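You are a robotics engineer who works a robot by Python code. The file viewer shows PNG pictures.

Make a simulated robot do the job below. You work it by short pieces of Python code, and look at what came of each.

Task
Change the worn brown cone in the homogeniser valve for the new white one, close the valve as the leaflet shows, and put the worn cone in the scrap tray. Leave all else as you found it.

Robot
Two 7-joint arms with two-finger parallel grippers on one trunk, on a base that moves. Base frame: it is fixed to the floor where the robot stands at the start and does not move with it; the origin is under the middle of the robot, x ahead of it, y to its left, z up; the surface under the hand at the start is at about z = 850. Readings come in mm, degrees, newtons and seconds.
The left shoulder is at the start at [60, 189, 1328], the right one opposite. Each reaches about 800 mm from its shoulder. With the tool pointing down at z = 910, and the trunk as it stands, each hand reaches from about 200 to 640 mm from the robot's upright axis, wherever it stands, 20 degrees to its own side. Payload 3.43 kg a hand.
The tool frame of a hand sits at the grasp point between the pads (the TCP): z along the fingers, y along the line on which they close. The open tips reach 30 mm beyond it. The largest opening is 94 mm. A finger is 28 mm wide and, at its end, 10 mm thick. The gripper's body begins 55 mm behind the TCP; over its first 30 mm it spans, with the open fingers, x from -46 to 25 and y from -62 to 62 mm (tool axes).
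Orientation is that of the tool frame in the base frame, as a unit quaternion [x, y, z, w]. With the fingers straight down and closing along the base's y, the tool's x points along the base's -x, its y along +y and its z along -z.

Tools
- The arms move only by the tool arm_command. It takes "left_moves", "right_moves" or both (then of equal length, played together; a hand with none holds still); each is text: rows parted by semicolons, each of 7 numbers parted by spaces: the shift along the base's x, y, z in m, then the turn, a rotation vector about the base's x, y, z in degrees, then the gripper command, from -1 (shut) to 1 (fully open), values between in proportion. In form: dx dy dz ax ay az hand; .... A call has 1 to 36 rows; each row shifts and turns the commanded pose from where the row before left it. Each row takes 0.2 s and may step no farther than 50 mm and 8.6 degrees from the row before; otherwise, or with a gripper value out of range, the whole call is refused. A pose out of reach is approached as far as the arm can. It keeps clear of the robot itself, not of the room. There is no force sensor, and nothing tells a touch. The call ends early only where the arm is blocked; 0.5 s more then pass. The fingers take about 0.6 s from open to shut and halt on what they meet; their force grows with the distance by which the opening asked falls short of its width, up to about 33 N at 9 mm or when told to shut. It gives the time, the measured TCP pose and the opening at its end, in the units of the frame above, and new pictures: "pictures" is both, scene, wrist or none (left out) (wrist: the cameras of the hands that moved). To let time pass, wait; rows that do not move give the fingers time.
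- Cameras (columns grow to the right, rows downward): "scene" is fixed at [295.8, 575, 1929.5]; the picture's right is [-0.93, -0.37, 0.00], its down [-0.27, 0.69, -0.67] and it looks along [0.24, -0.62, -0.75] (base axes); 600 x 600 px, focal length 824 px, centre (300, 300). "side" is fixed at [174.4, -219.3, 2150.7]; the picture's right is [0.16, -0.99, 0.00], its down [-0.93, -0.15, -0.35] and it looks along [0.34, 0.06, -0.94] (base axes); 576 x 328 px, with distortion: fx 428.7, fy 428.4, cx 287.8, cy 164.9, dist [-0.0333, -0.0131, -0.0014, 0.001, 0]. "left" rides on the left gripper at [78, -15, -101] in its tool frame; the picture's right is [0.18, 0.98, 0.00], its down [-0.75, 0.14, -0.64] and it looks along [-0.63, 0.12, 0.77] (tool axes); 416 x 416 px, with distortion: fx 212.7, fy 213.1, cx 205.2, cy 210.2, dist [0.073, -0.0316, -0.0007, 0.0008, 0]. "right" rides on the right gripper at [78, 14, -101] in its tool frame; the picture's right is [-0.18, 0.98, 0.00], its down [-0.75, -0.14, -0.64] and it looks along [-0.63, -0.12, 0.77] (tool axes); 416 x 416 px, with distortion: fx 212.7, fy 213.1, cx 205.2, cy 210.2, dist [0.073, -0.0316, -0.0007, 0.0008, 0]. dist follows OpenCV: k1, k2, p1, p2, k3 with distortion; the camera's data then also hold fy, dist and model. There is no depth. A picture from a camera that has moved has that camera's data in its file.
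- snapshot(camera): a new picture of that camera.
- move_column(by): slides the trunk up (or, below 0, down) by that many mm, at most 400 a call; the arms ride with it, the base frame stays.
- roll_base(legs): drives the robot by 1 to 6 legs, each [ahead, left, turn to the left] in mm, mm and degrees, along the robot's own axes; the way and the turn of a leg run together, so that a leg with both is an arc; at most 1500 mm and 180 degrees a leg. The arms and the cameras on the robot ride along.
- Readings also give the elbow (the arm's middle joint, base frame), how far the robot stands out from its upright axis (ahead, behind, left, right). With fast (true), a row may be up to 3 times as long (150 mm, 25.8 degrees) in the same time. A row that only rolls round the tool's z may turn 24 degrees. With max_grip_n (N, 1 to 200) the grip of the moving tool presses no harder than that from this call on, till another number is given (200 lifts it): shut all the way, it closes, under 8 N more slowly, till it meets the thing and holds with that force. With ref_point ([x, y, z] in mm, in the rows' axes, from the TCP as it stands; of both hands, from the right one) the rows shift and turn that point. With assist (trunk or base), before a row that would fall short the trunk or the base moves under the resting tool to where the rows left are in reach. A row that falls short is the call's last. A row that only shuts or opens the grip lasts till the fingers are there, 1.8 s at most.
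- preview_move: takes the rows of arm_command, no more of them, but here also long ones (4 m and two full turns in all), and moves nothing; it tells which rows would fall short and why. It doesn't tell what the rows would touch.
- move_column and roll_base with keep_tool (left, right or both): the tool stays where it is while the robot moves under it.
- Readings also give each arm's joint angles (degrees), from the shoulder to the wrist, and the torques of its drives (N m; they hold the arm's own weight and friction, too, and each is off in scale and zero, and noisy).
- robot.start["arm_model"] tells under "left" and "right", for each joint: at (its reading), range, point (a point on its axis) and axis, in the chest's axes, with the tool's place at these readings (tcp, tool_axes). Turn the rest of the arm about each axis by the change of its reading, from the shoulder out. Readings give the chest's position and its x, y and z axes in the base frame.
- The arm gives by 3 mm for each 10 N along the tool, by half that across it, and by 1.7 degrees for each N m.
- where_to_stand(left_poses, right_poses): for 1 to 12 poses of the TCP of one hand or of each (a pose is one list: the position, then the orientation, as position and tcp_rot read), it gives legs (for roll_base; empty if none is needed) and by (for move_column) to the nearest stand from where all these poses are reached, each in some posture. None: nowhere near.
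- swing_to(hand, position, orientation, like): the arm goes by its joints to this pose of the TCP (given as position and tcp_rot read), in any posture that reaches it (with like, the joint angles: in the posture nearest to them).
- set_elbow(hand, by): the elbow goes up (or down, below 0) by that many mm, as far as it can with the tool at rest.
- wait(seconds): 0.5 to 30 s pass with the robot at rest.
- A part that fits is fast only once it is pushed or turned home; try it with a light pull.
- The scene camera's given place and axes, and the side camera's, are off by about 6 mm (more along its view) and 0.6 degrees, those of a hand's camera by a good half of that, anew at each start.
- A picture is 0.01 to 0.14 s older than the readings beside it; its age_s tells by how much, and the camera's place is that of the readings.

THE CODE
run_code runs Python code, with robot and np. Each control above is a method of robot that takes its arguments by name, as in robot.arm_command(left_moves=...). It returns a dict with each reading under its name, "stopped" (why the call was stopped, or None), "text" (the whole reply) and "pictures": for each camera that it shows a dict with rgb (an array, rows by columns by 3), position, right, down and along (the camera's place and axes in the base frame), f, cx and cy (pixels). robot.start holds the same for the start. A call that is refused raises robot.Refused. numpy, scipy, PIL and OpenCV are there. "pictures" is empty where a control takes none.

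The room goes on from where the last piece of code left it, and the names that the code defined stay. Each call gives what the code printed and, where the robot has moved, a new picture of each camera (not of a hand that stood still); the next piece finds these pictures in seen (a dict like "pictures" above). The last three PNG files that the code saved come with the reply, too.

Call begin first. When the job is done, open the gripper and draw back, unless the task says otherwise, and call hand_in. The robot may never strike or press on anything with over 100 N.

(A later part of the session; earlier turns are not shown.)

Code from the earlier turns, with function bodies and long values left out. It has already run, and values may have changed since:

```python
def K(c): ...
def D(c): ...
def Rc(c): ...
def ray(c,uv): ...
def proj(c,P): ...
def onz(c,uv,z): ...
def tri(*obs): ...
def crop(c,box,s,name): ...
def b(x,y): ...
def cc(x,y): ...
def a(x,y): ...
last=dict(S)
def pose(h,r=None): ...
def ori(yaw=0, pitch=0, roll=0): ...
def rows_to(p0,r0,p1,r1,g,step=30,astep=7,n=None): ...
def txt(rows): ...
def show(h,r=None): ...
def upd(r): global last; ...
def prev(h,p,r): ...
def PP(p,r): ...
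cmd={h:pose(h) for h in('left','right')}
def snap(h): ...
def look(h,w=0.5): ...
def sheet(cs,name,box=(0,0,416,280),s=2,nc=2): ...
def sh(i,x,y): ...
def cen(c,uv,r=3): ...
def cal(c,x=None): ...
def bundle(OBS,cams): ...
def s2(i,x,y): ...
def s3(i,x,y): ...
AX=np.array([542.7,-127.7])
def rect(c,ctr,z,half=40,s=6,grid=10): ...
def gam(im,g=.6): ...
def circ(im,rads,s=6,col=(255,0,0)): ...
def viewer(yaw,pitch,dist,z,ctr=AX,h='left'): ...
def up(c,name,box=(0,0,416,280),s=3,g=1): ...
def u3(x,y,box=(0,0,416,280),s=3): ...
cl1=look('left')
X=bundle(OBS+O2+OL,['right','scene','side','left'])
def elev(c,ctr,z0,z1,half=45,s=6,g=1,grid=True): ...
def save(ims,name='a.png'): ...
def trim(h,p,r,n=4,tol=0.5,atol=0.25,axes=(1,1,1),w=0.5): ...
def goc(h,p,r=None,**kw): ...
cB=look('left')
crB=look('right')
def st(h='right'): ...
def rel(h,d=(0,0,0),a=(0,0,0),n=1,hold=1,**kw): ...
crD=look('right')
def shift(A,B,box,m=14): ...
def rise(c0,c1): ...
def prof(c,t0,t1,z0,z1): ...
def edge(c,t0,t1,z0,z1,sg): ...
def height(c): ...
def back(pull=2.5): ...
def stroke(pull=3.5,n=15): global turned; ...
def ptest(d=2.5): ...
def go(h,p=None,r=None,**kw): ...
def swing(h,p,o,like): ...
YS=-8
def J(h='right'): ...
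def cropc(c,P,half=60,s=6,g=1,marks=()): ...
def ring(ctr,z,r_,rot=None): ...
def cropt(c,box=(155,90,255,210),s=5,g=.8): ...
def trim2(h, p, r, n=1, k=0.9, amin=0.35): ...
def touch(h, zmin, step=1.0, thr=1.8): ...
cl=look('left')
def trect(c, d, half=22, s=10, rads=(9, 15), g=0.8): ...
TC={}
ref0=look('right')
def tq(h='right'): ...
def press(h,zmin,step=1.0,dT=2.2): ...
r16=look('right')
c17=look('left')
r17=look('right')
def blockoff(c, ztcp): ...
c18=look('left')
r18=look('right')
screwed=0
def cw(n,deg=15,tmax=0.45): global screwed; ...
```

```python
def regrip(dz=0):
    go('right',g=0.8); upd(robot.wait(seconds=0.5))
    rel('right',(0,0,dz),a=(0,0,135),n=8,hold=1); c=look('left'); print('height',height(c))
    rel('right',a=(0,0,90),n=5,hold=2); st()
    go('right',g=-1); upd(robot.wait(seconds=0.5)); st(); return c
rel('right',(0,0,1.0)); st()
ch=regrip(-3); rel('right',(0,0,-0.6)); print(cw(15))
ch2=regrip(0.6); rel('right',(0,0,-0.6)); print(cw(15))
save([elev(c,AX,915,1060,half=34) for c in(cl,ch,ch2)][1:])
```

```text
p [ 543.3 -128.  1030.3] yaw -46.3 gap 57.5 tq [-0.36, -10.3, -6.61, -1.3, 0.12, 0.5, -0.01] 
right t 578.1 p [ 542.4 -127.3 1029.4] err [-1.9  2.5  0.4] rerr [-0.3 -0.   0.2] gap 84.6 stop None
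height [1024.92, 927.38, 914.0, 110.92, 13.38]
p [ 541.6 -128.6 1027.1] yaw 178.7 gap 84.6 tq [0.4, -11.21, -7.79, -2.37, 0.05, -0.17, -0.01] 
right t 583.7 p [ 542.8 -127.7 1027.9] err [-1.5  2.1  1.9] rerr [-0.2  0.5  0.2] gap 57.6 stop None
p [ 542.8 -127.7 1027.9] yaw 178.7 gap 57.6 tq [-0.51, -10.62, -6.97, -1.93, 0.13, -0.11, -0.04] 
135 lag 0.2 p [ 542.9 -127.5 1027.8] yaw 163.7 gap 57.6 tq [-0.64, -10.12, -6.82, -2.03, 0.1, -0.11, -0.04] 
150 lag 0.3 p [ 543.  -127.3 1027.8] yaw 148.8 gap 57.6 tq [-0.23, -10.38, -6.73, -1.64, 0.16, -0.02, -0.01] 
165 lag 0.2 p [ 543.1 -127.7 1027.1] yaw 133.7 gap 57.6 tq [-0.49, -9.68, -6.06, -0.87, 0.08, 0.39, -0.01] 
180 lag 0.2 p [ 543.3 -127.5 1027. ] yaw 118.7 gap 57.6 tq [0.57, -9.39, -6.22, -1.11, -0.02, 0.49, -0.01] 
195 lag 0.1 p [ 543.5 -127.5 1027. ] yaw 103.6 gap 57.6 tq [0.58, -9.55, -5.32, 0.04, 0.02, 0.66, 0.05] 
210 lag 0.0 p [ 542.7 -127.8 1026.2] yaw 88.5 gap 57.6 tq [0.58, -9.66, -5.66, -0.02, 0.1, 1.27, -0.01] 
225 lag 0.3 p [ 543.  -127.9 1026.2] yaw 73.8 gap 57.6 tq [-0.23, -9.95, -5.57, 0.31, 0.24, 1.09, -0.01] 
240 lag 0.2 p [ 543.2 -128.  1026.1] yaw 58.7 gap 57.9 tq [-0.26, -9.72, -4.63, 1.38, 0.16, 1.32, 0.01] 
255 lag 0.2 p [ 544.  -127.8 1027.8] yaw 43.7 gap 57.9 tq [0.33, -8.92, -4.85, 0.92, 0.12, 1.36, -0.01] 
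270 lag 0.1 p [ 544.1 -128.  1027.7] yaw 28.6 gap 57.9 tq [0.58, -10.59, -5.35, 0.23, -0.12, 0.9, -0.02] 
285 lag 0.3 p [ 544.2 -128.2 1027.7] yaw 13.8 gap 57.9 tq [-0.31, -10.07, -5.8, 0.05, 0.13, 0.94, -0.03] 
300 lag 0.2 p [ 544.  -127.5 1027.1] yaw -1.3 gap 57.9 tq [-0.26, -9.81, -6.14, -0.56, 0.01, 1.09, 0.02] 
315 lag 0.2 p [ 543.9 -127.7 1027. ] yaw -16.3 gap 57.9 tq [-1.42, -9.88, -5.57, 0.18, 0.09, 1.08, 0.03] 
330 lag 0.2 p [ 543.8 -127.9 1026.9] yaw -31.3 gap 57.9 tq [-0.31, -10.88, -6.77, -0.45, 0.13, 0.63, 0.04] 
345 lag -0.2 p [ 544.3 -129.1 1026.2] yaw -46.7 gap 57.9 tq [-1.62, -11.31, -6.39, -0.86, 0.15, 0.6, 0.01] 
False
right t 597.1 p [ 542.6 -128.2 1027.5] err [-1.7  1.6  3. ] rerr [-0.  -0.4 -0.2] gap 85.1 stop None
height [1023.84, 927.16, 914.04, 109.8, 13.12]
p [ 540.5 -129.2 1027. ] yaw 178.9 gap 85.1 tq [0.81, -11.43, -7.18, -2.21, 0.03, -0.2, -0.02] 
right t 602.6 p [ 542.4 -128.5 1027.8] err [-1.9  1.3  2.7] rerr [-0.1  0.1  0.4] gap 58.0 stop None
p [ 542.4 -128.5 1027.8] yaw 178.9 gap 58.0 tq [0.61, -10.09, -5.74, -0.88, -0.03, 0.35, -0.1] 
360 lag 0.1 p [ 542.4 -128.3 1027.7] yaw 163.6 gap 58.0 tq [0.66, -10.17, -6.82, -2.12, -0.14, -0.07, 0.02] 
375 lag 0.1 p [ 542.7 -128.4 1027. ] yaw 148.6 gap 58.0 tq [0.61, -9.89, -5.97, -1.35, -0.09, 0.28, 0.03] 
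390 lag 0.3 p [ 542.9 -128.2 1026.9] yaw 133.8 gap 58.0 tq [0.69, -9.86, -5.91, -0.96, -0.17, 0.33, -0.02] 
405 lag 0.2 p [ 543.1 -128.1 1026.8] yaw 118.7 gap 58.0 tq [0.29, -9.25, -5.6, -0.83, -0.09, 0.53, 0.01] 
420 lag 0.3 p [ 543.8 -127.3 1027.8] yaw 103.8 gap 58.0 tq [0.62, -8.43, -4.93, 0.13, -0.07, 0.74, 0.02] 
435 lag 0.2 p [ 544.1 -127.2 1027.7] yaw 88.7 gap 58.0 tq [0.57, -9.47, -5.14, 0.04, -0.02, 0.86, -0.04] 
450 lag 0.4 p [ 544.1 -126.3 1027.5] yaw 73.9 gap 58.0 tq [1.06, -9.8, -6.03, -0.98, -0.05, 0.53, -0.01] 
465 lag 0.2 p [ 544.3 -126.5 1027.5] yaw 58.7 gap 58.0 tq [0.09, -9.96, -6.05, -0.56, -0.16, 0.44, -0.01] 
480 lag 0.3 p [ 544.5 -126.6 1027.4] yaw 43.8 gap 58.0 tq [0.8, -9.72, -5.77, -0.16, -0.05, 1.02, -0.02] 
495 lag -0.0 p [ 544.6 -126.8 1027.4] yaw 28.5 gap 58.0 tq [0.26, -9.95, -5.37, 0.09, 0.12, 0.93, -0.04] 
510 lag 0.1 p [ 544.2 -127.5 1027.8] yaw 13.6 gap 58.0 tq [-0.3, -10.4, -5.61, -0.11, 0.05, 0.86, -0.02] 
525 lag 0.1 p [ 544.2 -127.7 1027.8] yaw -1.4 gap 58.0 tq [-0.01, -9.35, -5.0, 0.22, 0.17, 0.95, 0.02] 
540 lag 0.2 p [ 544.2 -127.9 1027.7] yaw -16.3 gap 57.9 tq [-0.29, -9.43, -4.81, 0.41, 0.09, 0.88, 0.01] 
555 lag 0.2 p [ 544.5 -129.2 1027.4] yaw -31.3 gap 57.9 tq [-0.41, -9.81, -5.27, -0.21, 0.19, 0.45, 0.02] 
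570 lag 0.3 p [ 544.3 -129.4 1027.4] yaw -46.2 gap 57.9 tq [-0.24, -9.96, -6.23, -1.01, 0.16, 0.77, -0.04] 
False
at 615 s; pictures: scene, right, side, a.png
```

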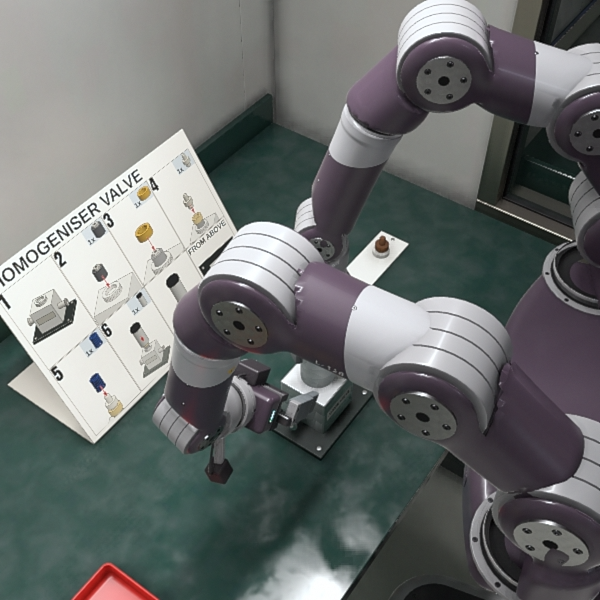

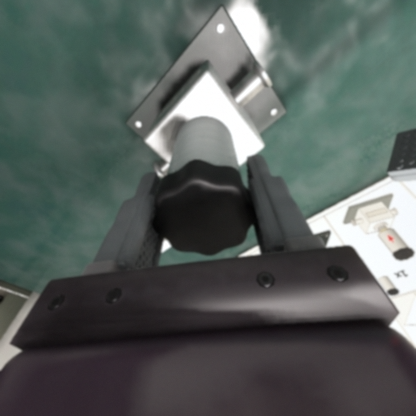

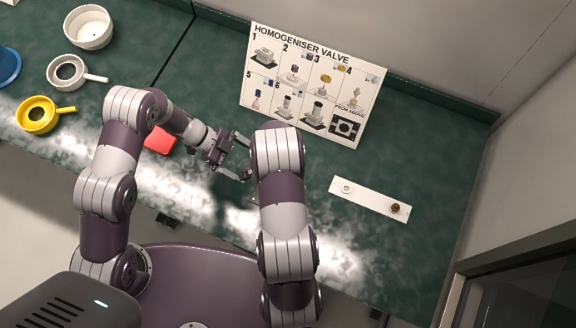

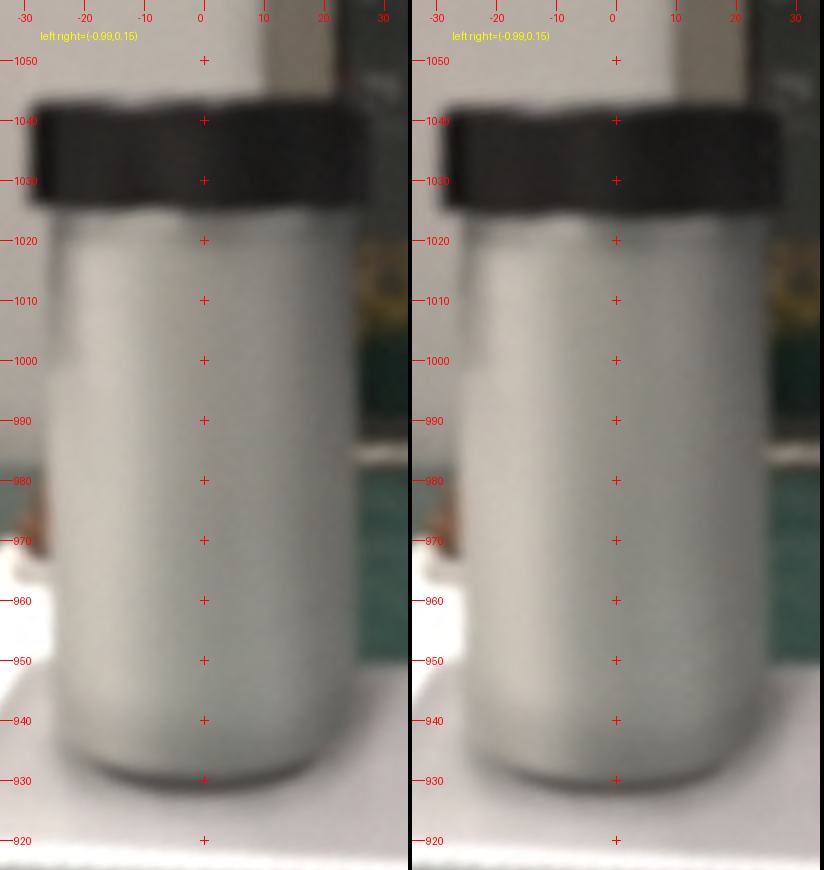

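```python
rel('right',(1.6,0.2,0.6))
for k in range(3):
    ch=regrip(0); rel('right',(0,0,-0.3))
    if cw(15): print('tight'); break
    rel('right',(0,0,0.3))
```

```text
right t 616.0 p [ 544.3 -128.7 1027.6] err [-1.6  0.9  3.5] rerr [-0.3 -0.   0.3] gap 84.8 stop None
height [1022.79, 926.73, 914.04, 108.75, 12.69]
p [ 544.5 -128.7 1026.7] yaw 178.7 gap 84.8 tq [0.45, -10.79, -7.87, -2.33, 0.06, -0.05, 0.0] 
right t 621.8 p [ 544.2 -129.2 1026.2] err [-1.7  0.4  2.1] rerr [-0.3  0.3  0.2] gap 57.4 stop None
p [ 544.2 -129.2 1026.2] yaw 178.7 gap 57.4 tq [-0.62, -11.86, -8.48, -3.4, 0.08, -0.78, -0.05] 
585 lag 0.5 p [ 544.2 -129.2 1026.2] yaw 164.0 gap 57.4 tq [0.37, -11.7, -8.4, -3.28, 0.2, -1.05, -0.08] 
600 lag 0.2 p [ 544.1 -128.  1028.3] yaw 148.7 gap 57.4 tq [0.52, -11.38, -8.42, -2.57, -0.2, -0.15, -0.04] 
615 lag 0.2 p [ 544.1 -128.  1028.3] yaw 133.7 gap 57.4 tq [0.58, -11.83, -8.9, -3.63, -0.08, -0.55, 0.04] 
630 lag 0.2 p [ 544.  -128.1 1028.2] yaw 118.7 gap 57.3 tq [0.72, -11.99, -9.68, -4.73, -0.06, -1.01, 0.02] 
645 lag 0.2 p [ 544.  -128.1 1028.1] yaw 103.7 gap 57.3 tq [-0.27, -12.46, -8.85, -3.82, 0.11, -0.82, 0.0] 
660 lag 0.4 p [ 544.  -128.1 1028.1] yaw 88.9 gap 57.3 tq [-0.28, -12.09, -7.79, -2.69, 0.03, -0.3, -0.01] 
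675 lag 0.3 p [ 543.9 -128.1 1028. ] yaw 73.8 gap 57.3 tq [-0.7, -11.2, -8.73, -3.38, 0.09, -0.36, 0.03] 
690 lag 0.3 p [ 543.9 -128.1 1027.9] yaw 58.8 gap 57.3 tq [-0.49, -11.93, -8.56, -3.38, 0.18, -0.71, 0.01] 
705 lag 0.3 p [ 543.8 -128.  1027.9] yaw 43.8 gap 57.3 tq [-0.57, -11.83, -7.77, -2.41, 0.15, -0.29, -0.11] 
720 lag 0.2 p [ 543.8 -128.  1027.8] yaw 28.7 gap 57.3 tq [-0.8, -11.17, -7.83, -2.29, 0.09, 0.06, 0.04] 
735 lag 0.2 p [ 543.8 -128.  1027.8] yaw 13.7 gap 57.3 tq [-0.54, -11.05, -6.98, -2.08, 0.08, -0.36, 0.03] 
750 lag 0.4 p [ 545.  -127.7 1026.9] yaw -1.1 gap 57.3 tq [0.22, -10.95, -7.86, -2.5, -0.08, -0.06, 0.03] 
765 lag 0.3 p [ 545.  -127.7 1026.8] yaw -16.2 gap 57.3 tq [0.62, -11.44, -7.86, -2.4, -0.22, -0.26, -0.03] 
780 lag 0.4 p [ 545.  -127.7 1026.8] yaw -31.1 gap 57.3 tq [0.46, -14.11, -9.43, -2.81, -0.17, -0.06, -0.01] 
795 lag 0.2 p [ 545.  -127.6 1026.7] yaw -46.3 gap 57.3 tq [0.61, -12.94, -9.2, -3.17, -0.04, -0.21, -0.08] 
right t 635.9 p [ 542.9 -129.4 1028. ] err [-3.   0.2  4.8] rerr [0.  0.  0.1] gap 84.1 stop None
height [1021.8, 925.7, 914.05, 107.75, 11.65]
p [ 545.1 -128.  1028. ] yaw 178.9 gap 84.1 tq [0.59, -11.53, -7.65, -2.29, 0.01, -0.17, -0.03] 
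right t 641.7 p [ 543.1 -128.9 1028.2] err [-2.8  0.7  5. ] rerr [-0.1  0.3  0.2] gap 57.5 stop None
p [ 543.1 -128.9 1028.2] yaw 178.7 gap 57.5 tq [0.51, -12.04, -8.53, -3.62, -0.12, -0.76, -0.02] 
810 lag 0.4 p [ 543.1 -128.8 1028.1] yaw 163.9 gap 57.5 tq [0.55, -12.0, -8.95, -3.74, -0.13, -0.44, -0.03] 
825 lag 0.5 p [ 543.2 -128.7 1028. ] yaw 149.0 gap 57.5 tq [0.57, -10.99, -8.64, -3.87, -0.1, -0.6, 0.01] 
840 lag 0.2 p [ 543.2 -128.7 1028. ] yaw 133.7 gap 57.5 tq [-0.63, -11.03, -8.0, -3.16, -0.01, -0.84, -0.01] 
855 lag 0.0 p [ 543.3 -128.6 1027.9] yaw 118.5 gap 57.5 tq [0.15, -10.76, -8.33, -3.68, -0.12, -0.67, 0.0] 
870 lag 0.1 p [ 543.4 -128.6 1027.9] yaw 103.6 gap 57.7 tq [0.58, -11.0, -8.34, -3.39, -0.06, -0.83, -0.06] 
885 lag 0.2 p [ 543.4 -128.6 1027.8] yaw 88.7 gap 57.7 tq [0.69, -10.85, -7.53, -2.56, -0.03, -0.33, -0.02] 
900 lag -0.0 p [ 543.5 -128.6 1027.7] yaw 73.5 gap 57.7 tq [0.46, -11.02, -8.06, -2.64, -0.11, -0.24, 0.02] 
915 lag 0.2 p [ 543.6 -128.6 1027.7] yaw 58.7 gap 57.7 tq [0.37, -11.31, -7.77, -2.75, -0.15, -0.33, -0.01] 
930 lag 0.3 p [ 543.3 -126.7 1027.7] yaw 43.8 gap 57.7 tq [0.55, -11.5, -7.9, -2.51, -0.14, -0.39, -0.03] 
945 lag 0.1 p [ 543.3 -126.8 1027.6] yaw 28.6 gap 57.7 tq [0.49, -11.43, -7.86, -2.58, -0.12, -0.27, -0.02] 
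960 lag 0.5 p [ 543.3 -126.8 1027.6] yaw 14.0 gap 57.7 tq [0.54, -9.85, -6.43, -1.14, -0.01, 0.4, 0.0] 
975 lag 0.2 p [ 543.4 -126.9 1027.5] yaw -1.3 gap 57.7 tq [-0.45, -10.05, -6.57, -1.96, 0.07, 0.2, 0.01] 
990 lag 0.3 p [ 543.4 -127.  1027.5] yaw -16.2 gap 57.7 tq [0.88, -10.7, -8.0, -2.49, -0.05, 0.18, -0.04] 
1005 lag 0.2 p [ 543.3 -127.1 1027.4] yaw -31.3 gap 57.7 tq [0.46, -11.63, -7.81, -2.16, -0.08, -0.26, 0.0] 
1020 lag 0.2 p [ 543.3 -127.2 1027.3] yaw -46.3 gap 57.7 tq [-0.31, -11.75, -7.63, -2.78, 0.16, -0.39, -0.03] 
right t 655.0 p [ 544.3 -127.1 1027.5] err [-1.6  2.5  5.2] rerr [-0.1 -0.2  0.2] gap 84.4 stop None
height [1020.75, 925.52, 914.06, 106.68, 11.46]
p [ 543.7 -129.1 1027.4] yaw 178.6 gap 84.4 tq [0.56, -11.53, -7.8, -2.4, -0.01, -0.08, 0.01] 
right t 660.7 p [ 543.4 -128.9 1027.6] err [-2.5  0.7  5.3] rerr [-0.2  0.3  0.2] gap 57.3 stop None
p [ 543.4 -128.9 1027.6] yaw 178.7 gap 57.3 tq [0.75, -11.52, -8.02, -2.36, 0.03, -0.17, -0.1] 
1035 lag 0.2 p [ 543.3 -129.  1027.5] yaw 163.7 gap 57.3 tq [-0.69, -10.93, -6.92, -2.22, 0.19, -0.16, -0.01] 
1050 lag 0.4 p [ 543.3 -129.1 1027.5] yaw 148.9 gap 57.3 tq [-0.76, -10.81, -7.46, -2.88, 0.16, -0.53, -0.05] 
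1065 lag 0.3 p [ 544.  -128.3 1027.2] yaw 133.8 gap 57.3 tq [-0.73, -10.67, -7.35, -2.58, 0.21, -0.61, -0.02] 
1080 lag 0.1 p [ 543.9 -128.4 1027.1] yaw 118.6 gap 57.3 tq [0.49, -10.16, -7.17, -2.18, 0.02, -0.25, 0.06] 
1095 lag 0.3 p [ 543.8 -128.4 1027.1] yaw 103.8 gap 57.3 tq [0.62, -10.12, -7.24, -2.34, -0.1, -0.16, 0.01] 
1110 lag 0.3 p [ 543.7 -128.4 1027. ] yaw 88.8 gap 57.3 tq [0.59, -12.15, -9.1, -3.44, -0.07, -0.6, -0.02] 
1125 lag 0.4 p [ 543.6 -128.4 1027. ] yaw 73.9 gap 57.3 tq [-0.36, -11.52, -8.51, -3.59, 0.07, -0.55, 0.0] 
1140 lag 0.3 p [ 543.5 -128.4 1026.9] yaw 58.8 gap 57.3 tq [0.51, -11.65, -8.87, -3.92, -0.08, -0.6, 0.04] 
1155 lag 0.4 p [ 543.7 -128.8 1026.8] yaw 43.9 gap 57.3 tq [-0.45, -11.09, -7.76, -2.77, 0.1, -0.19, 0.04] 
1170 lag 0.2 p [ 543.7 -128.7 1026.8] yaw 28.7 gap 57.3 tq [0.99, -13.24, -9.14, -3.74, -0.02, -0.64, -0.01] 
1185 lag 0.3 p [ 543.6 -128.6 1026.7] yaw 13.8 gap 57.3 tq [1.42, -12.67, -9.88, -4.45, -0.15, -0.6, -0.03] 
1200 lag 0.5 p [ 543.6 -128.5 1026.7] yaw -1.0 gap 57.3 tq [1.62, -12.73, -9.52, -4.14, -0.3, -0.68, -0.01] 
1215 lag 0.3 p [ 543.6 -128.4 1026.6] yaw -16.2 gap 57.3 tq [0.79, -12.79, -9.68, -4.05, -0.13, -0.52, -0.1] 
1230 lag 0.4 p [ 543.7 -128.3 1026.5] yaw -31.1 gap 57.3 tq [1.45, -12.73, -8.85, -4.05, -0.24, -0.94, -0.05] 
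1245 lag 0.3 p [ 542.1 -128.1 1025.9] yaw -46.2 gap 57.3 tq [1.72, -13.35, -9.85, -4.19, -0.21, -0.76, -0.09]
at 673 s; pictures: scene, side
```

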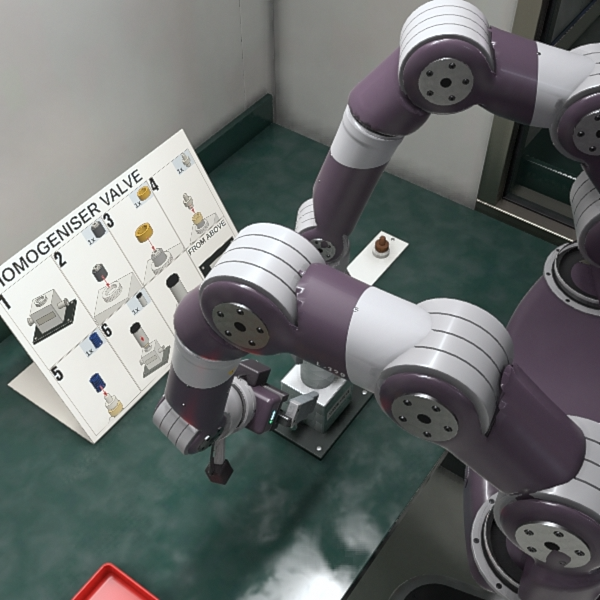

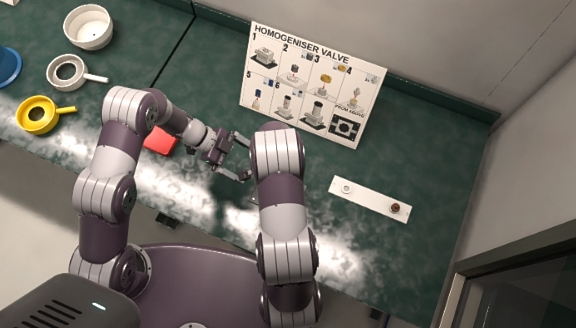

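```python
ch=regrip(-3); rel('right',(0,0,-0.3))
t=cw(10)
if not t: t=cw(15,deg=5,tmax=0.55)
print(t)
```

```text
right t 673.7 p [ 545.7 -130.  1028.1] err [-0.2 -0.4  6.8] rerr [ 0.1 -0.3  0.2] gap 84.3 stop None
height [1020.47, 926.13, 914.44, 106.04, 11.69]
p [ 543.  -128.2 1025.2] yaw 179.1 gap 84.3 tq [0.35, -11.6, -7.53, -1.92, -0.01, -0.16, 0.02] 
right t 679.5 p [ 543.1 -129.2 1023.9] err [-2.8  0.4  5.6] rerr [-0.3  0.5  0.4] gap 57.7 stop None
p [ 543.1 -129.2 1023.9] yaw 178.9 gap 57.7 tq [0.45, -11.49, -7.8, -2.71, -0.21, -0.13, -0.02] 
1260 lag 0.2 p [ 543.1 -129.3 1023.8] yaw 163.7 gap 57.7 tq [0.82, -11.46, -7.98, -2.59, 0.06, -0.32, -0.13] 
1275 lag 0.5 p [ 543.1 -129.3 1023.8] yaw 149.0 gap 58.0 tq [0.9, -11.35, -8.13, -2.92, -0.04, -0.05, 0.04] 
1290 lag 0.1 p [ 543.  -129.4 1023.7] yaw 133.6 gap 58.0 tq [-0.06, -11.27, -6.74, -1.22, 0.19, 0.34, 0.0] 
1305 lag 0.3 p [ 543.  -129.4 1023.6] yaw 118.8 gap 58.0 tq [0.55, -10.68, -7.83, -2.27, -0.11, -0.01, -0.02] 
1320 lag 0.3 p [ 542.9 -129.5 1023.6] yaw 103.8 gap 58.0 tq [0.39, -11.9, -8.96, -3.29, -0.15, -0.44, -0.04] 
1335 lag 0.2 p [ 542.9 -129.5 1023.5] yaw 88.7 gap 58.0 tq [0.44, -11.74, -9.44, -3.63, -0.23, -0.58, -0.04] 
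1350 lag 0.2 p [ 542.8 -129.5 1023.5] yaw 73.7 gap 58.0 tq [0.58, -11.34, -7.95, -2.8, -0.16, -0.33, -0.04] 
1365 lag 0.3 p [ 542.7 -129.5 1023.4] yaw 58.8 gap 58.0 tq [0.7, -12.17, -8.1, -2.95, 0.01, -0.47, -0.09] 
1380 lag 0.3 p [ 544.1 -129.  1023.1] yaw 43.8 gap 58.0 tq [0.59, -11.59, -9.47, -3.56, -0.12, -0.41, 0.04] 
1395 lag 0.6 p [ 544.  -129.  1023.1] yaw 29.1 gap 58.0 tq [0.6, -11.87, -9.27, -3.71, -0.17, -0.62, 0.01] 
1400 lag 0.5 p [ 544. -129. 1023.] yaw 24.0 gap 58.0 tq [0.7, -11.35, -8.41, -2.96, -0.13, -0.1, 0.01] 
1405 lag 0.1 p [ 544.  -128.9 1023. ] yaw 18.6 gap 58.0 tq [0.57, -11.43, -8.38, -2.7, -0.02, -0.14, -0.11] 
1410 lag 0.5 p [ 544.  -128.9 1023. ] yaw 14.0 gap 58.0 tq [0.79, -12.51, -8.36, -2.51, -0.25, -0.22, 0.02] 
1415 lag 0.1 p [ 544.  -128.9 1023. ] yaw 8.6 gap 58.0 tq [0.79, -12.64, -9.36, -3.95, -0.07, -0.51, -0.04] 
1420 lag 0.5 p [ 544.  -128.9 1023. ] yaw 4.0 gap 58.0 tq [0.59, -11.99, -8.06, -2.78, -0.09, -0.57, 0.01] 
1425 lag 0.6 p [ 544.  -128.8 1022.9] yaw -0.9 gap 58.0 tq [0.69, -11.39, -8.26, -2.52, -0.03, -0.05, 0.12] 
1430 lag 0.9 p [ 544.  -128.8 1022.9] yaw -5.6 gap 58.0 tq [0.68, -11.97, -9.13, -3.9, 0.11, -0.61, 0.19] 
1435 lag 0.9 p [ 544.  -128.8 1022.9] yaw -10.6 gap 58.0 tq [1.59, -11.99, -8.83, -3.07, -0.02, -0.21, 0.24] 
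1440 lag 0.6 p [ 544.  -128.8 1022.9] yaw -15.9 gap 58.0 tq [1.36, -12.34, -9.92, -4.29, 0.25, -0.47, 0.25] 
1445 lag 1.7 p [ 544.2 -128.8 1022.9] yaw -19.8 gap 57.9 tq [1.85, -12.51, -9.55, -4.25, 0.77, -0.6, 0.78] 
True
at 694 s; pictures: scene, right, side
```

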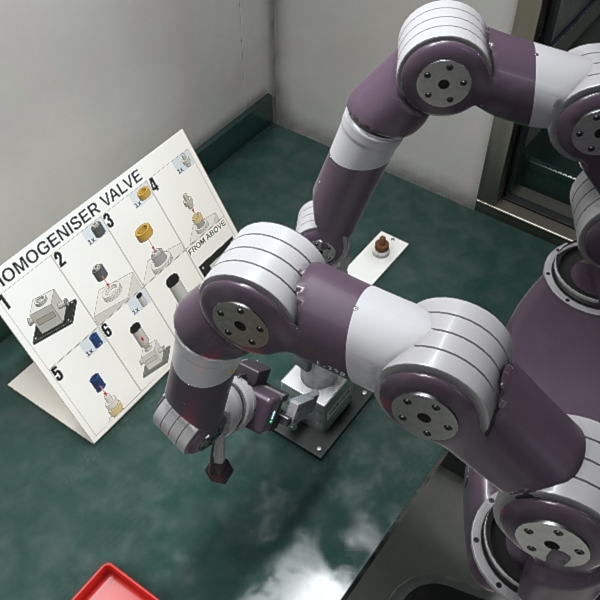

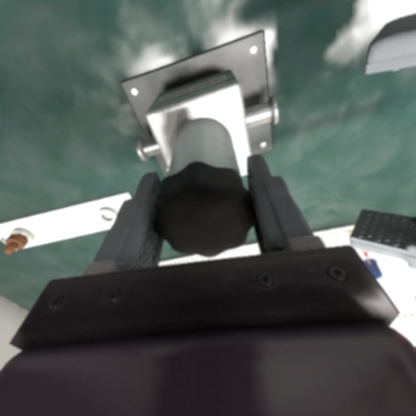

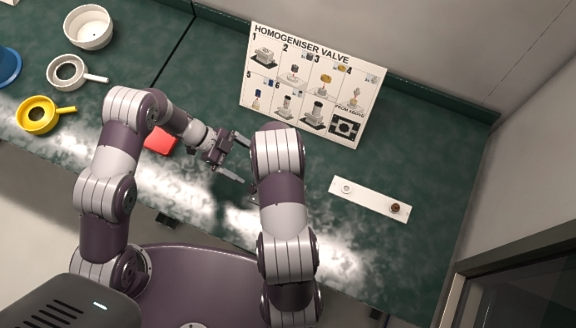

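```python
cw(1,deg=1.5)
rel('right',a=(0,0,2.2),hold=2); st()
z0=pose('right')[0][2]; rel('right',(0,0,3),hold=3); st(); rel('right',(0,0,-3),hold=2); st()
go('right',g=1); upd(robot.wait(seconds=0.5))
cmd['right']=(pose('right')[0],cmd['right'][1])
rel('right',(0,0,65),n=10,hold=2); st()
cZ=look('left'); rZ=look('right'); print(height(cZ),height(cl1))
save([elev(c,AX,900,1060,half=42) for c in(cl1,cZ)]+[cropt(rZ,(130,20,280,210),5)])
```

```text
1446.5 lag 1.8 p [ 544.3 -128.9 1023. ] yaw -21.2 gap 57.9 tq [1.62, -12.78, -10.21, -4.59, 0.77, -0.77, 0.71] 
p [ 544.3 -128.9 1023. ] yaw -21.1 gap 57.6 tq [0.48, -12.07, -9.37, -3.4, -0.44, -0.11, -0.43] 
p [ 544.3 -128.9 1023. ] yaw -21.1 gap 57.6 tq [0.8, -14.45, -10.31, -4.18, -0.48, -0.05, -0.33] 
p [ 544.3 -128.9 1023. ] yaw -21.1 gap 57.6 tq [0.38, -12.72, -8.43, -3.11, -0.5, -0.6, -0.24] 
right t 697.2 p [ 544.7 -128.7 1022.6] err [-1.2  0.9  5.4] rerr [ 0.2 -0.2  0.3] gap 94.2 stop None
p [ 545.  -127.7 1089. ] yaw -20.5 gap 94.2 tq [0.3, -10.39, -7.31, -2.96, -0.07, -0.11, -0.05] 
[1019.57, 925.91, 915.06, 104.52, 10.85] [1019.5, 925.5, 913.87, 105.63, 11.64]
at 701 s; pictures: scene, right, side, a.png
```

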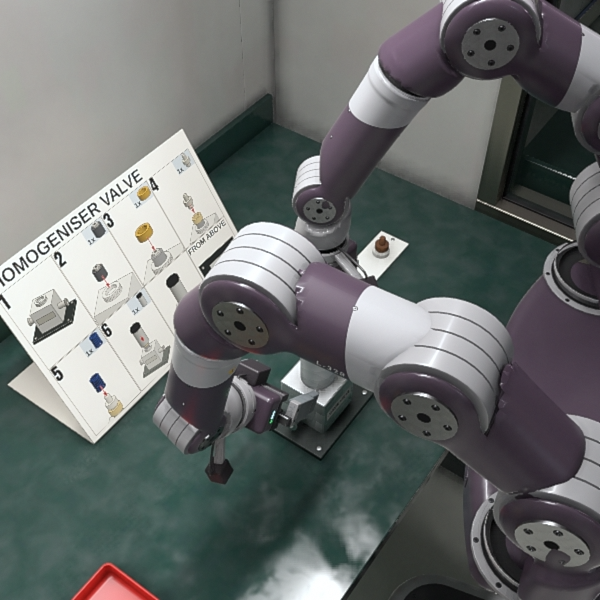

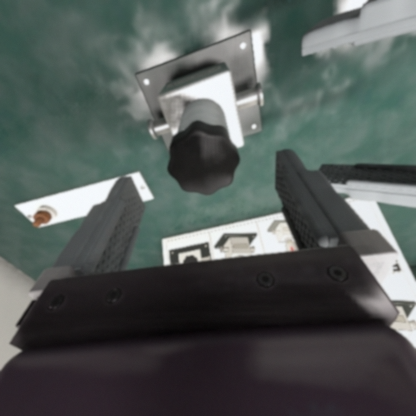

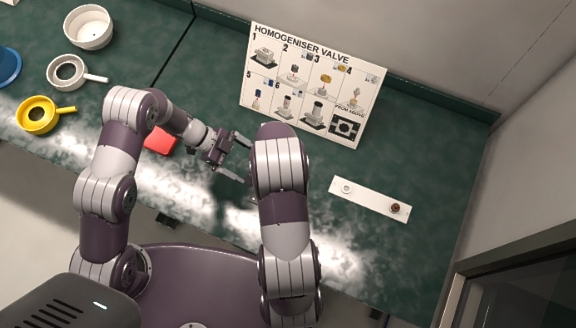

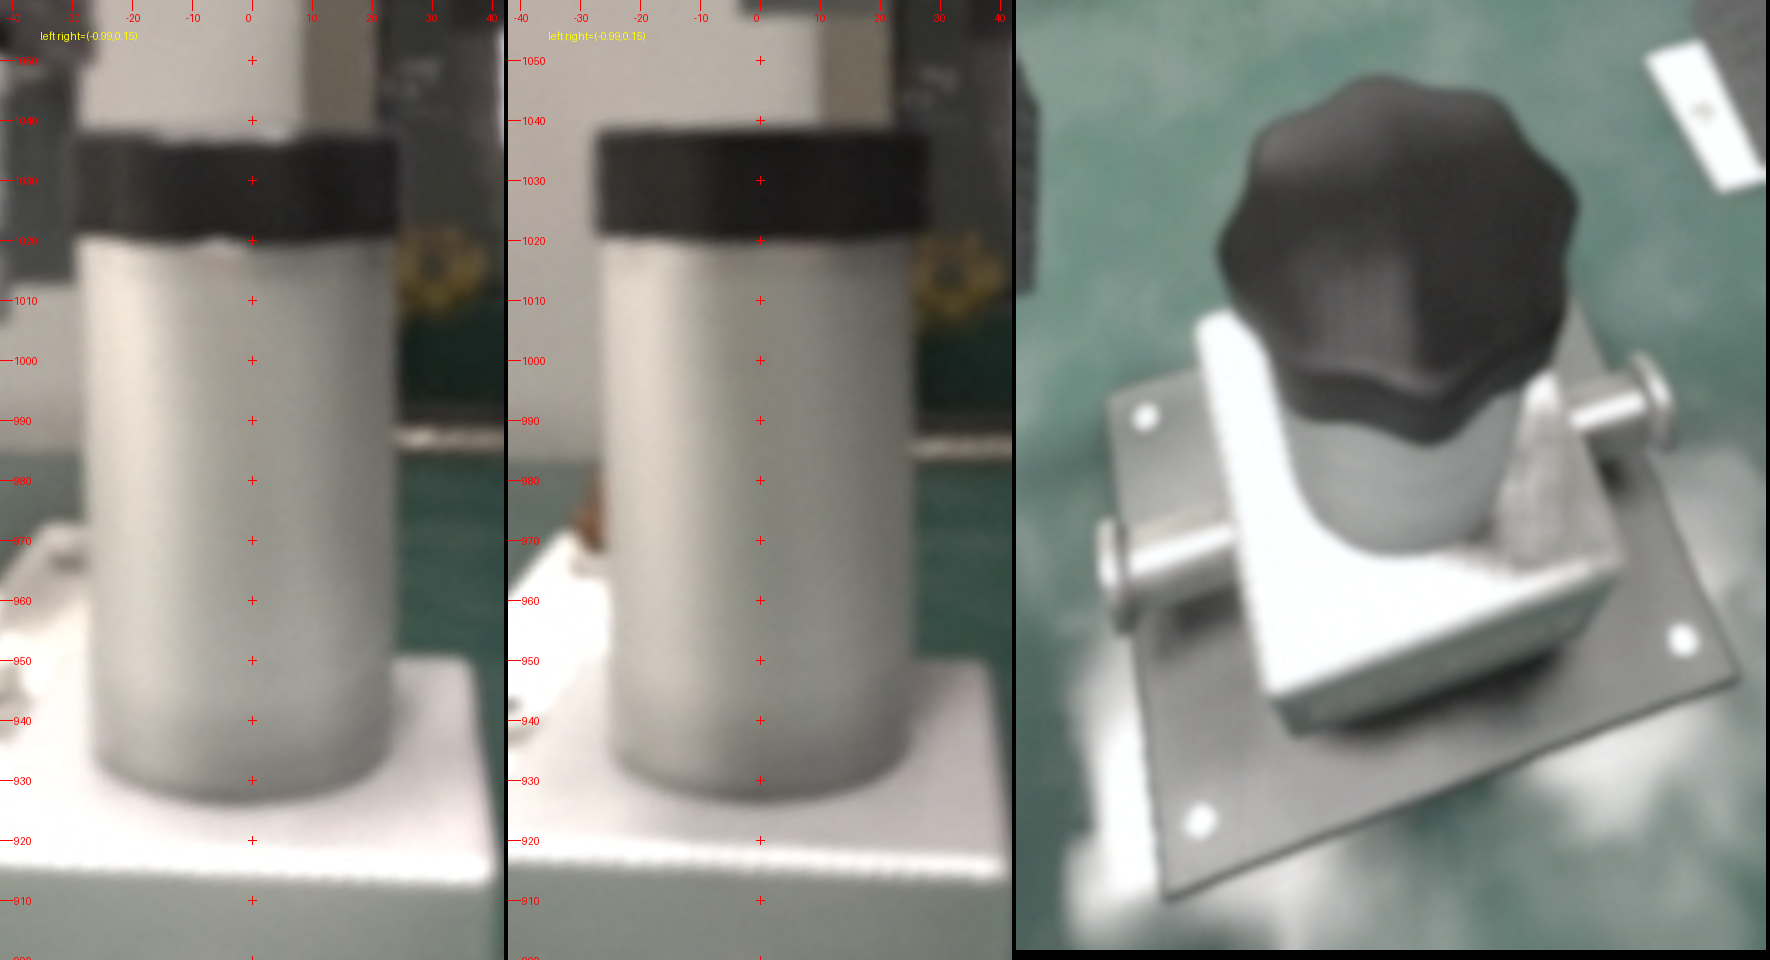

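```python
rel('right',(-0.8,0,-65),a=(0,0,0),n=10,hold=2); st()
go('right',g=-1); upd(robot.wait(seconds=0.5)); st()
print(cw(5,deg=1,tmax=0.65))
go('right',g=1); upd(robot.wait(seconds=0.5)); st()
rel('right',(0,0,70),n=10,hold=2); st()
cZ=look('left'); print(height(cZ))
cmd['right']=pose('right'); cmd['left']=pose('left')
go('right',[555,-300,1090],ori(YS),step=20,g=-0.25); go('right',[553.5,-492.5,1000],step=20); J()
```

```text
p [ 542.7 -128.7 1022.7] yaw -20.5 gap 94.2 tq [0.56, -11.49, -7.2, -2.05, -0.02, -0.2, -0.03] 
right t 704.8 p [ 543.8 -128.1 1024.5] err [0.4 0.6 2. ] rerr [ 0.2 -0.2  0.3] gap 57.6 stop None
p [ 543.8 -128.1 1024.5] yaw -20.5 gap 57.6 tq [1.92, -11.08, -7.66, -1.5, -0.3, 0.23, 0.04] 
1447.5 lag 1.1 p [ 543.8 -128.1 1024.5] yaw -20.7 gap 57.6 tq [1.12, -10.42, -6.28, -1.26, 0.15, 0.05, 0.2] 
1448.5 lag 1.8 p [ 543.8 -128.1 1024.5] yaw -21.0 gap 57.6 tq [1.16, -10.08, -5.94, -0.69, 0.58, 0.25, 0.7] 
True
right t 706.9 p [ 542.9 -128.6 1023.7] err [-0.5  0.1  1.2] rerr [ 0.2 -0.   0.4] gap 94.2 stop None
p [ 543.2 -128.4 1023.8] yaw -22.4 gap 94.2 tq [0.19, -11.36, -7.82, -2.13, -0.05, -0.11, -0.04] 
p [ 545.1 -127.8 1092.9] yaw -22.4 gap 94.2 tq [0.44, -9.81, -7.7, -3.26, -0.01, -0.11, -0.1] 
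[1019.54, 925.88, 915.03, 104.51, 10.85]
right t 712.7 p [ 553.5 -301.7 1090.6] err [-1.5 -1.7  0.6] rerr [-0.1 -0.1 -0. ] gap 35.6 stop None
right t 716.1 p [ 552.2 -492.6 1002. ] err [-1.3 -0.1  2. ] rerr [-0.2 -0.2 -0. ] gap 35.6 stop None
[38.5, 42.5, 28.7, 79.0, -0.1, 29.3, -30.6] [419.3, -387.7, 1423.7] [153.6, -31.4, 1291.0] [ 552.2 -492.6 1002. ]
at 716 s; pictures: scene, right, side
```

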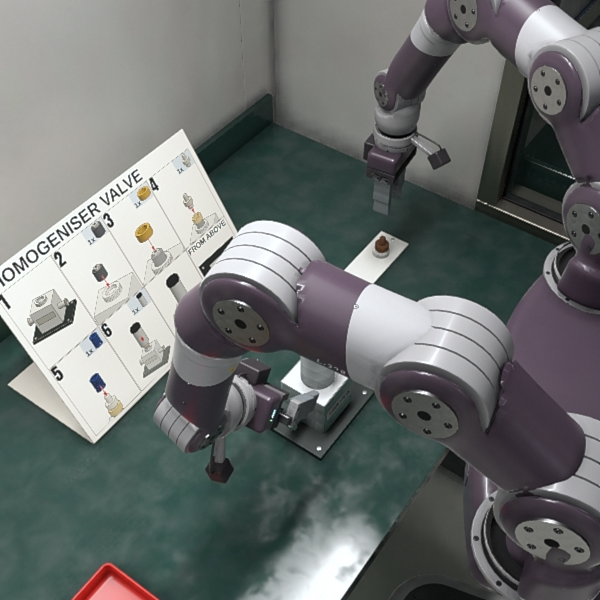

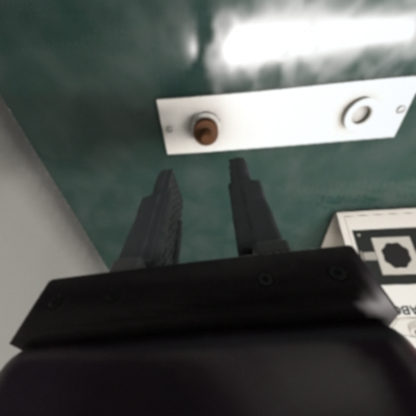

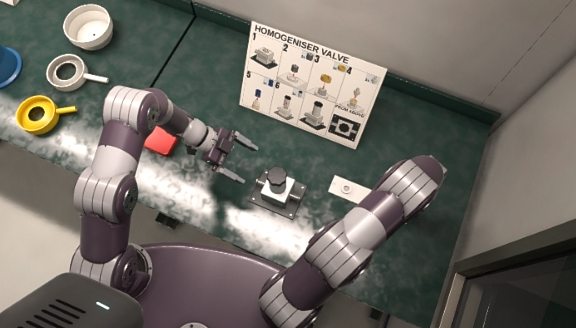

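```python
go('left',[570,70,1090],step=15)
prev('left',[600,260,1060],ori(0))
go('left',[600,260,1060],ori(0),step=20); J('left')
t1=look('left')
go('left',[660,300,1000],ori(0),step=20); J('left'); t2=look('left')
go('right',[553.5,-492.5,936],step=10); trim2('right',[553.5,-492.5,936],ori(YS))
rel('right',(0,0,-24.5),n=8,hold=2); w1=look('right'); st()
save([cropt(t1,(100,40,360,240),3),cropt(t2,(80,20,340,220),3)])
save([trect(ref0,31.5,rads=(5.5,12.5)),trect(w1,31.5,rads=(5.5,12.5))],'b.png')
```

```text
left t 717.4 p [ 569.9   28.5 1063.3] err [ -0.1 -41.5 -26.7] rerr [ 0.2 -0.  -0.1] gap 94.1 stop None
t: 717.4
left_position: [569.9, 28.5, 1063.3]
left_tcp_rot: [0.694, 0.584, -0.324, 0.271]
left_finger_gap: 94.1
left_joint angles: [4.0, 48.0, 16.1, 99.8, 64.8, 55.4, -161.0]
left_joint torques: [-1.37, -12.55, -8.27, -2.21, 0.33, 0.9, 0.06]
left_elbow: [486.6, 176.3, 1445.4]
left hand out of reach, approached as far as the arm can: row 5 (row 5: joint 6 at its end (1 is at the shoulder); short by 10.0 mm and 0.0 degrees)
right_position: [552.0, -492.3, 1001.9]
right_tcp_rot: [0.07, 0.998, -0.002, 0.002]
right_finger_gap: 35.6
right_joint angles: [38.5, 44.0, 28.9, 78.2, -0.1, 28.5, -30.6]
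right_joint torques: [0.24, -14.53, -8.31, -2.83, -0.06, -0.1, -0.04]
right_elbow: [423.5, -390.1, 1428.5]
left joints allow a turn about the tool's z of: [10.0, -330.0]
trunk travel left (down, up): [-860.0, 130.0]
robot x, y, heading: [151.0, -30.1, -0.3]
stands out: [497.0, 261.0, 274.0, 513.0]
chest position: [153.7, -31.8, 1299.7]
chest axes: [[1.0, -0.0047, -0.0019], [0.0047, 1.0, 0.0007], [0.0019, -0.0007, 1.0]]
Traceback (most recent call last):
  File "code86", line 2, in <module>
    go('left',[570,70,1090],step=15)
    ~~^^^^^^^^^^^^^^^^^^^^^^^^^^^^^^
  File "code40", line 6, in go
    cmd[h]=(pm,rm); print(res['text']); raise RuntimeError('fell short')
                                        ^^^^^^^^^^^^^^^^^^^^^^^^^^^^^^^^
RuntimeError: fell short
at 717 s; pictures: scene, left, side
```

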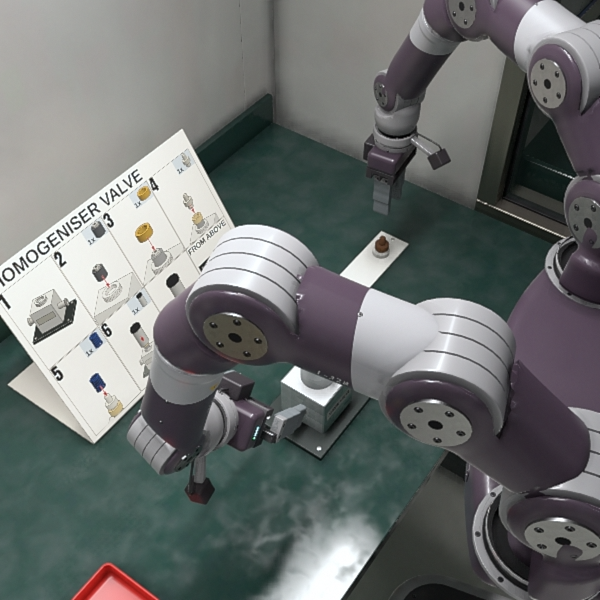

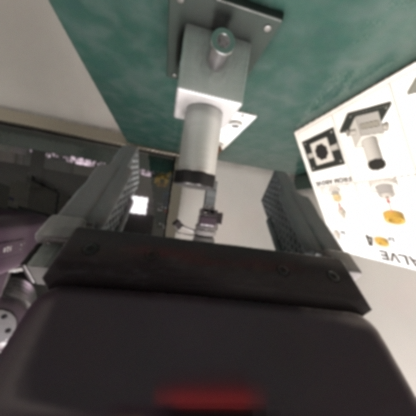

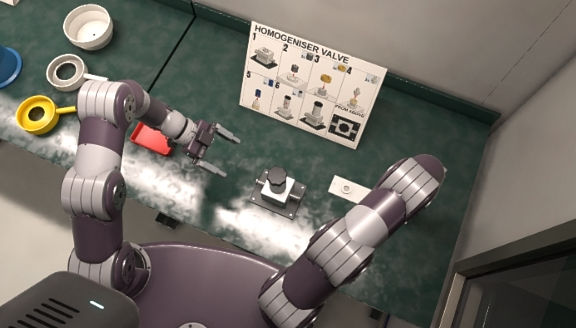

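```python
go('left',[580,110,1070],ori(-65,15),step=15); J('left')
go('left',[600,260,1060],ori(0),step=20); J('left')
t1=look('left')
go('left',[660,300,1000],ori(0),step=20); J('left'); t2=look('left')
go('right',[553.5,-492.5,936],step=10); trim2('right',[553.5,-492.5,936],ori(YS))
rel('right',(0,0,-24.5),n=8,hold=2); w1=look('right'); st()
save([cropt(t1,(100,40,360,240),3),cropt(t2,(80,20,340,220),3)])
save([trect(ref0,31.5,rads=(5.5,12.5)),trect(w1,31.5,rads=(5.5,12.5))],'b.png')
```

```text
left t 719.1 p [ 581.1  110.1 1069.3] err [ 1.1  0.1 -0.7] rerr [ 0.  -0.  -0.1] gap 94.1 stop None
[0.3, 35.8, 10.0, 116.9, 52.6, 17.3, -115.6] [441.8, 158.4, 1517.3] [153.5, -32.2, 1299.7] [ 581.1  110.1 1069.3]
left t 721.7 p [ 602.1  258.  1058.4] err [ 2.1 -2.  -1.6] rerr [ 0.   0.1 -0.1] gap 94.1 stop None
[14.7, 46.4, -2.2, 109.9, 0.0, 25.9, -14.6] [454.1, 221.4, 1492.0] [154.5, -31.4, 1294.5] [ 602.1  258.  1058.4]
left t 723.7 p [658.7 298.3 998.6] err [-1.3 -1.7 -1.4] rerr [-0.1  0.1 -0.2] gap 94.1 stop None
[17.7, 63.2, -4.1, 89.4, 0.1, 31.6, -17.7] [493.4, 246.2, 1416.0] [154.7, -30.3, 1294.6] [658.7 298.3 998.6]
right t 725.9 p [ 551.7 -492.2  937.2] err [-1.8  0.3  1.2] rerr [-0.4 -0.1 -0. ] gap 35.6 stop None
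right t 726.8 p [ 552.5 -491.1  936.6] err [-1.   1.4  0.6] rerr [ 0.4  0.1 -0. ] gap 35.6 stop None
p [ 553.6 -493.1  908.9] yaw -8.0 gap 35.6 tq [0.45, -15.0, -8.34, -2.49, -0.01, -0.12, -0.01]
at 729 s; pictures: scene, right, left, side, a.png, b.png
```

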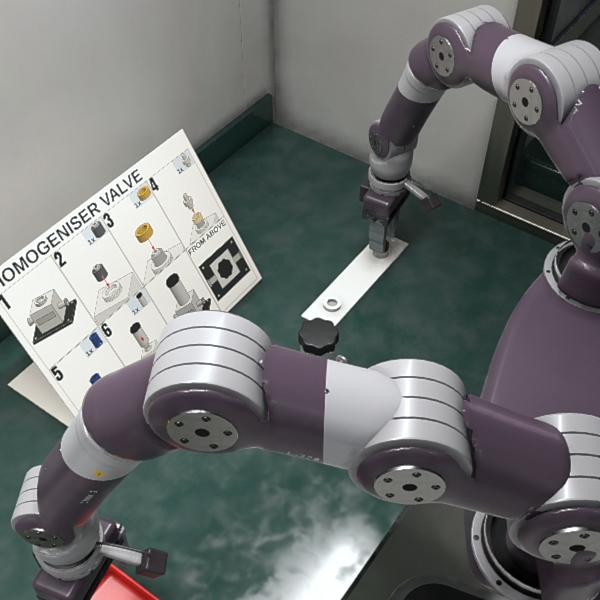

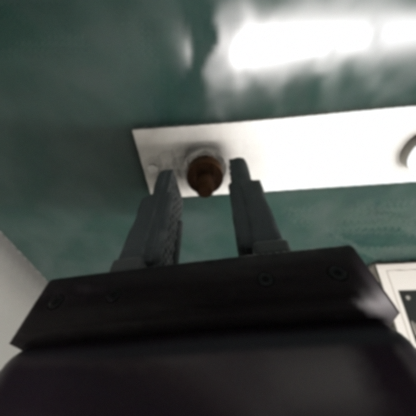

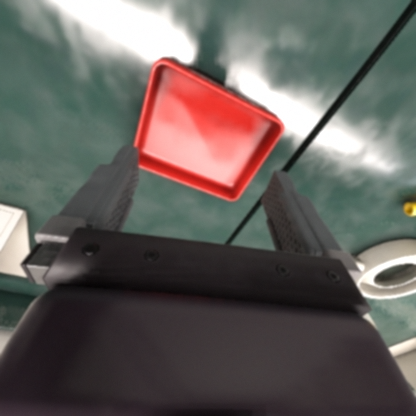

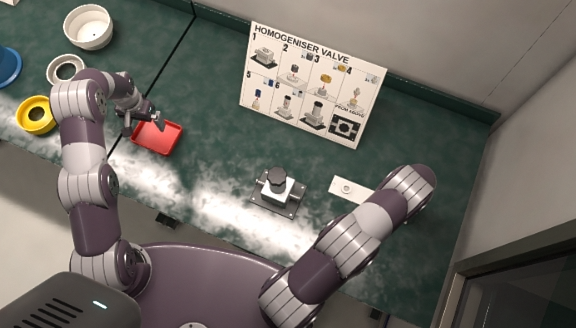

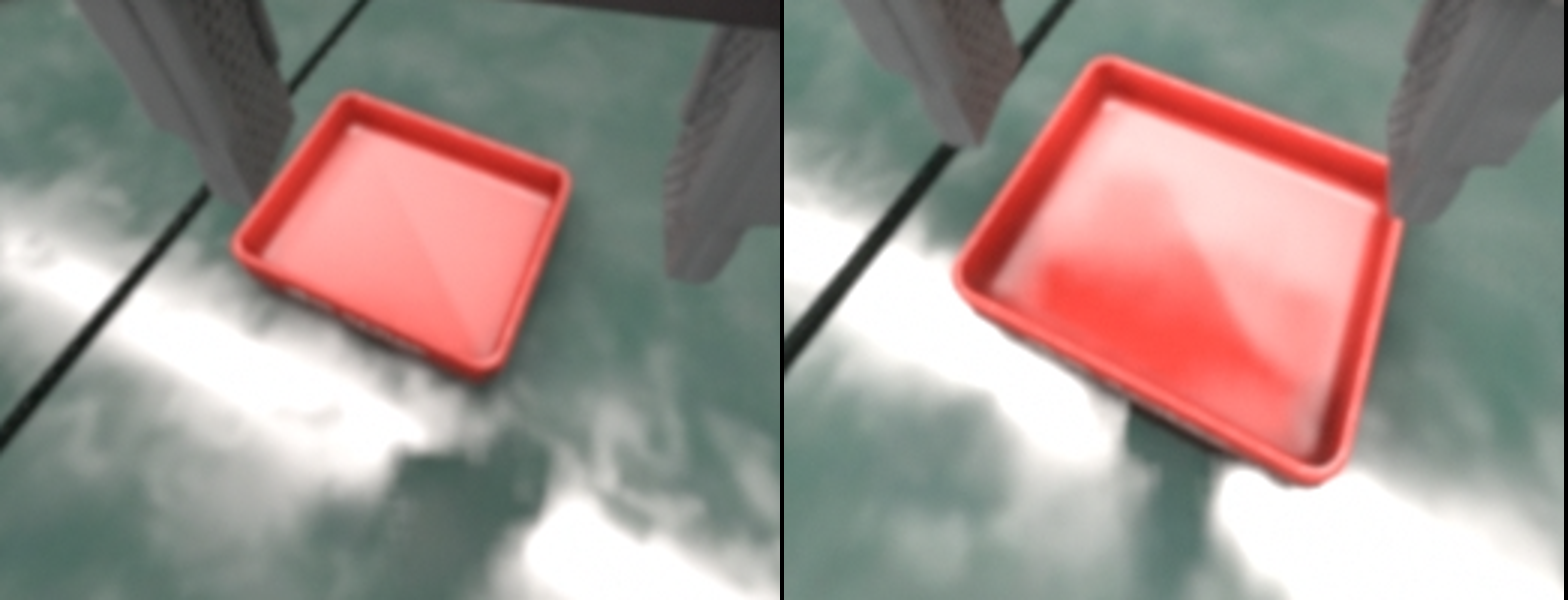

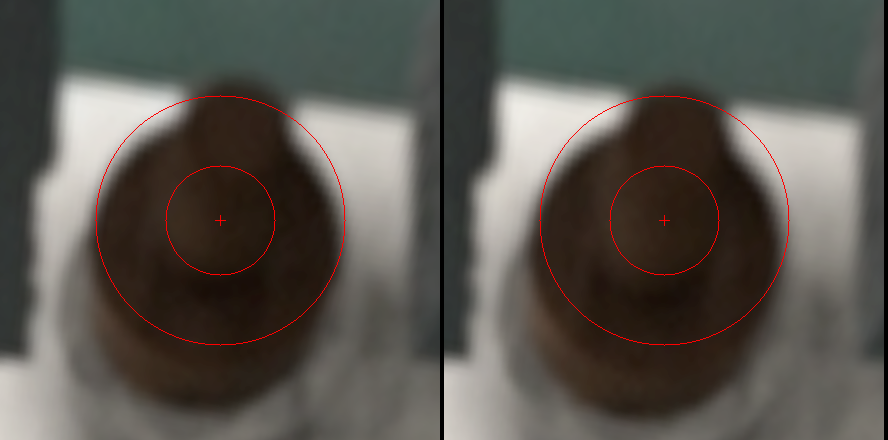

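```python
rel('right',(0,0.4,0)); go('right',g=-0.55); go('right',g=-1,max_grip_n=15); upd(robot.wait(seconds=1)); st()
rel('right',(0,0,12),n=6); rel('right',(0,0,60),n=6); w2=look('right'); st()
def ct(x,y,box,s,off=0): return (box[2]-(x-off+.5)/s-.5,box[3]-(y+.5)/s-.5)
B1=(100,40,360,240);B2=(80,20,340,220)
Cn=[tri((cal(t1),ct(*a_,B1,3)),(cal(t2),ct(*b_,B2,3,784))) for a_,b_ in [((348,93),(1103,58)),((234,248),(955,275)),((492,376),(1328,480))]]
print(Cn); TRAY=(Cn[0][0]+Cn[2][0])/2; print(TRAY)
go('left',[590,305,960],ori(-15,25),step=15); t3=look('left')
save([cropt(t3,(60,0,360,240),3),cropt(w2)])
```

```text
right t 730.5 p [ 553.4 -492.1  910.2] err [-0.1  0.  -1.3] rerr [ 0.2  0.1 -0. ] gap 21.7 stop None
right t 731.7 p [ 552.6 -492.2  908.3] err [-0.9 -0.1 -3.2] rerr [-0.1 -0.3 -0.1] gap 10.8 stop None
p [ 552.6 -492.2  908.3] yaw -8.1 gap 10.8 tq [0.73, -14.73, -8.03, -2.6, -0.01, -0.05, -0.07] 
p [ 552.  -491.3  982.6] yaw -8.1 gap 10.8 tq [0.18, -14.46, -8.82, -3.07, -0.05, -0.11, -0.01] 
[(array([741.7, 350.5, 881.5]), array([0.2, 0.2])), (array([648.9, 384.6, 859.9]), array([0.6, 0.6])), (array([611.2, 245.1, 861.9]), array([0.7, 0.7]))]
[676.5 297.8 871.7]
left t 738.7 p [591.4 304.  958.7] err [ 1.4 -1.  -1.3] rerr [-0.1 -0.1  0.1] gap 94.1 stop None
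at 739 s; pictures: scene, right, left, side, a.png
```

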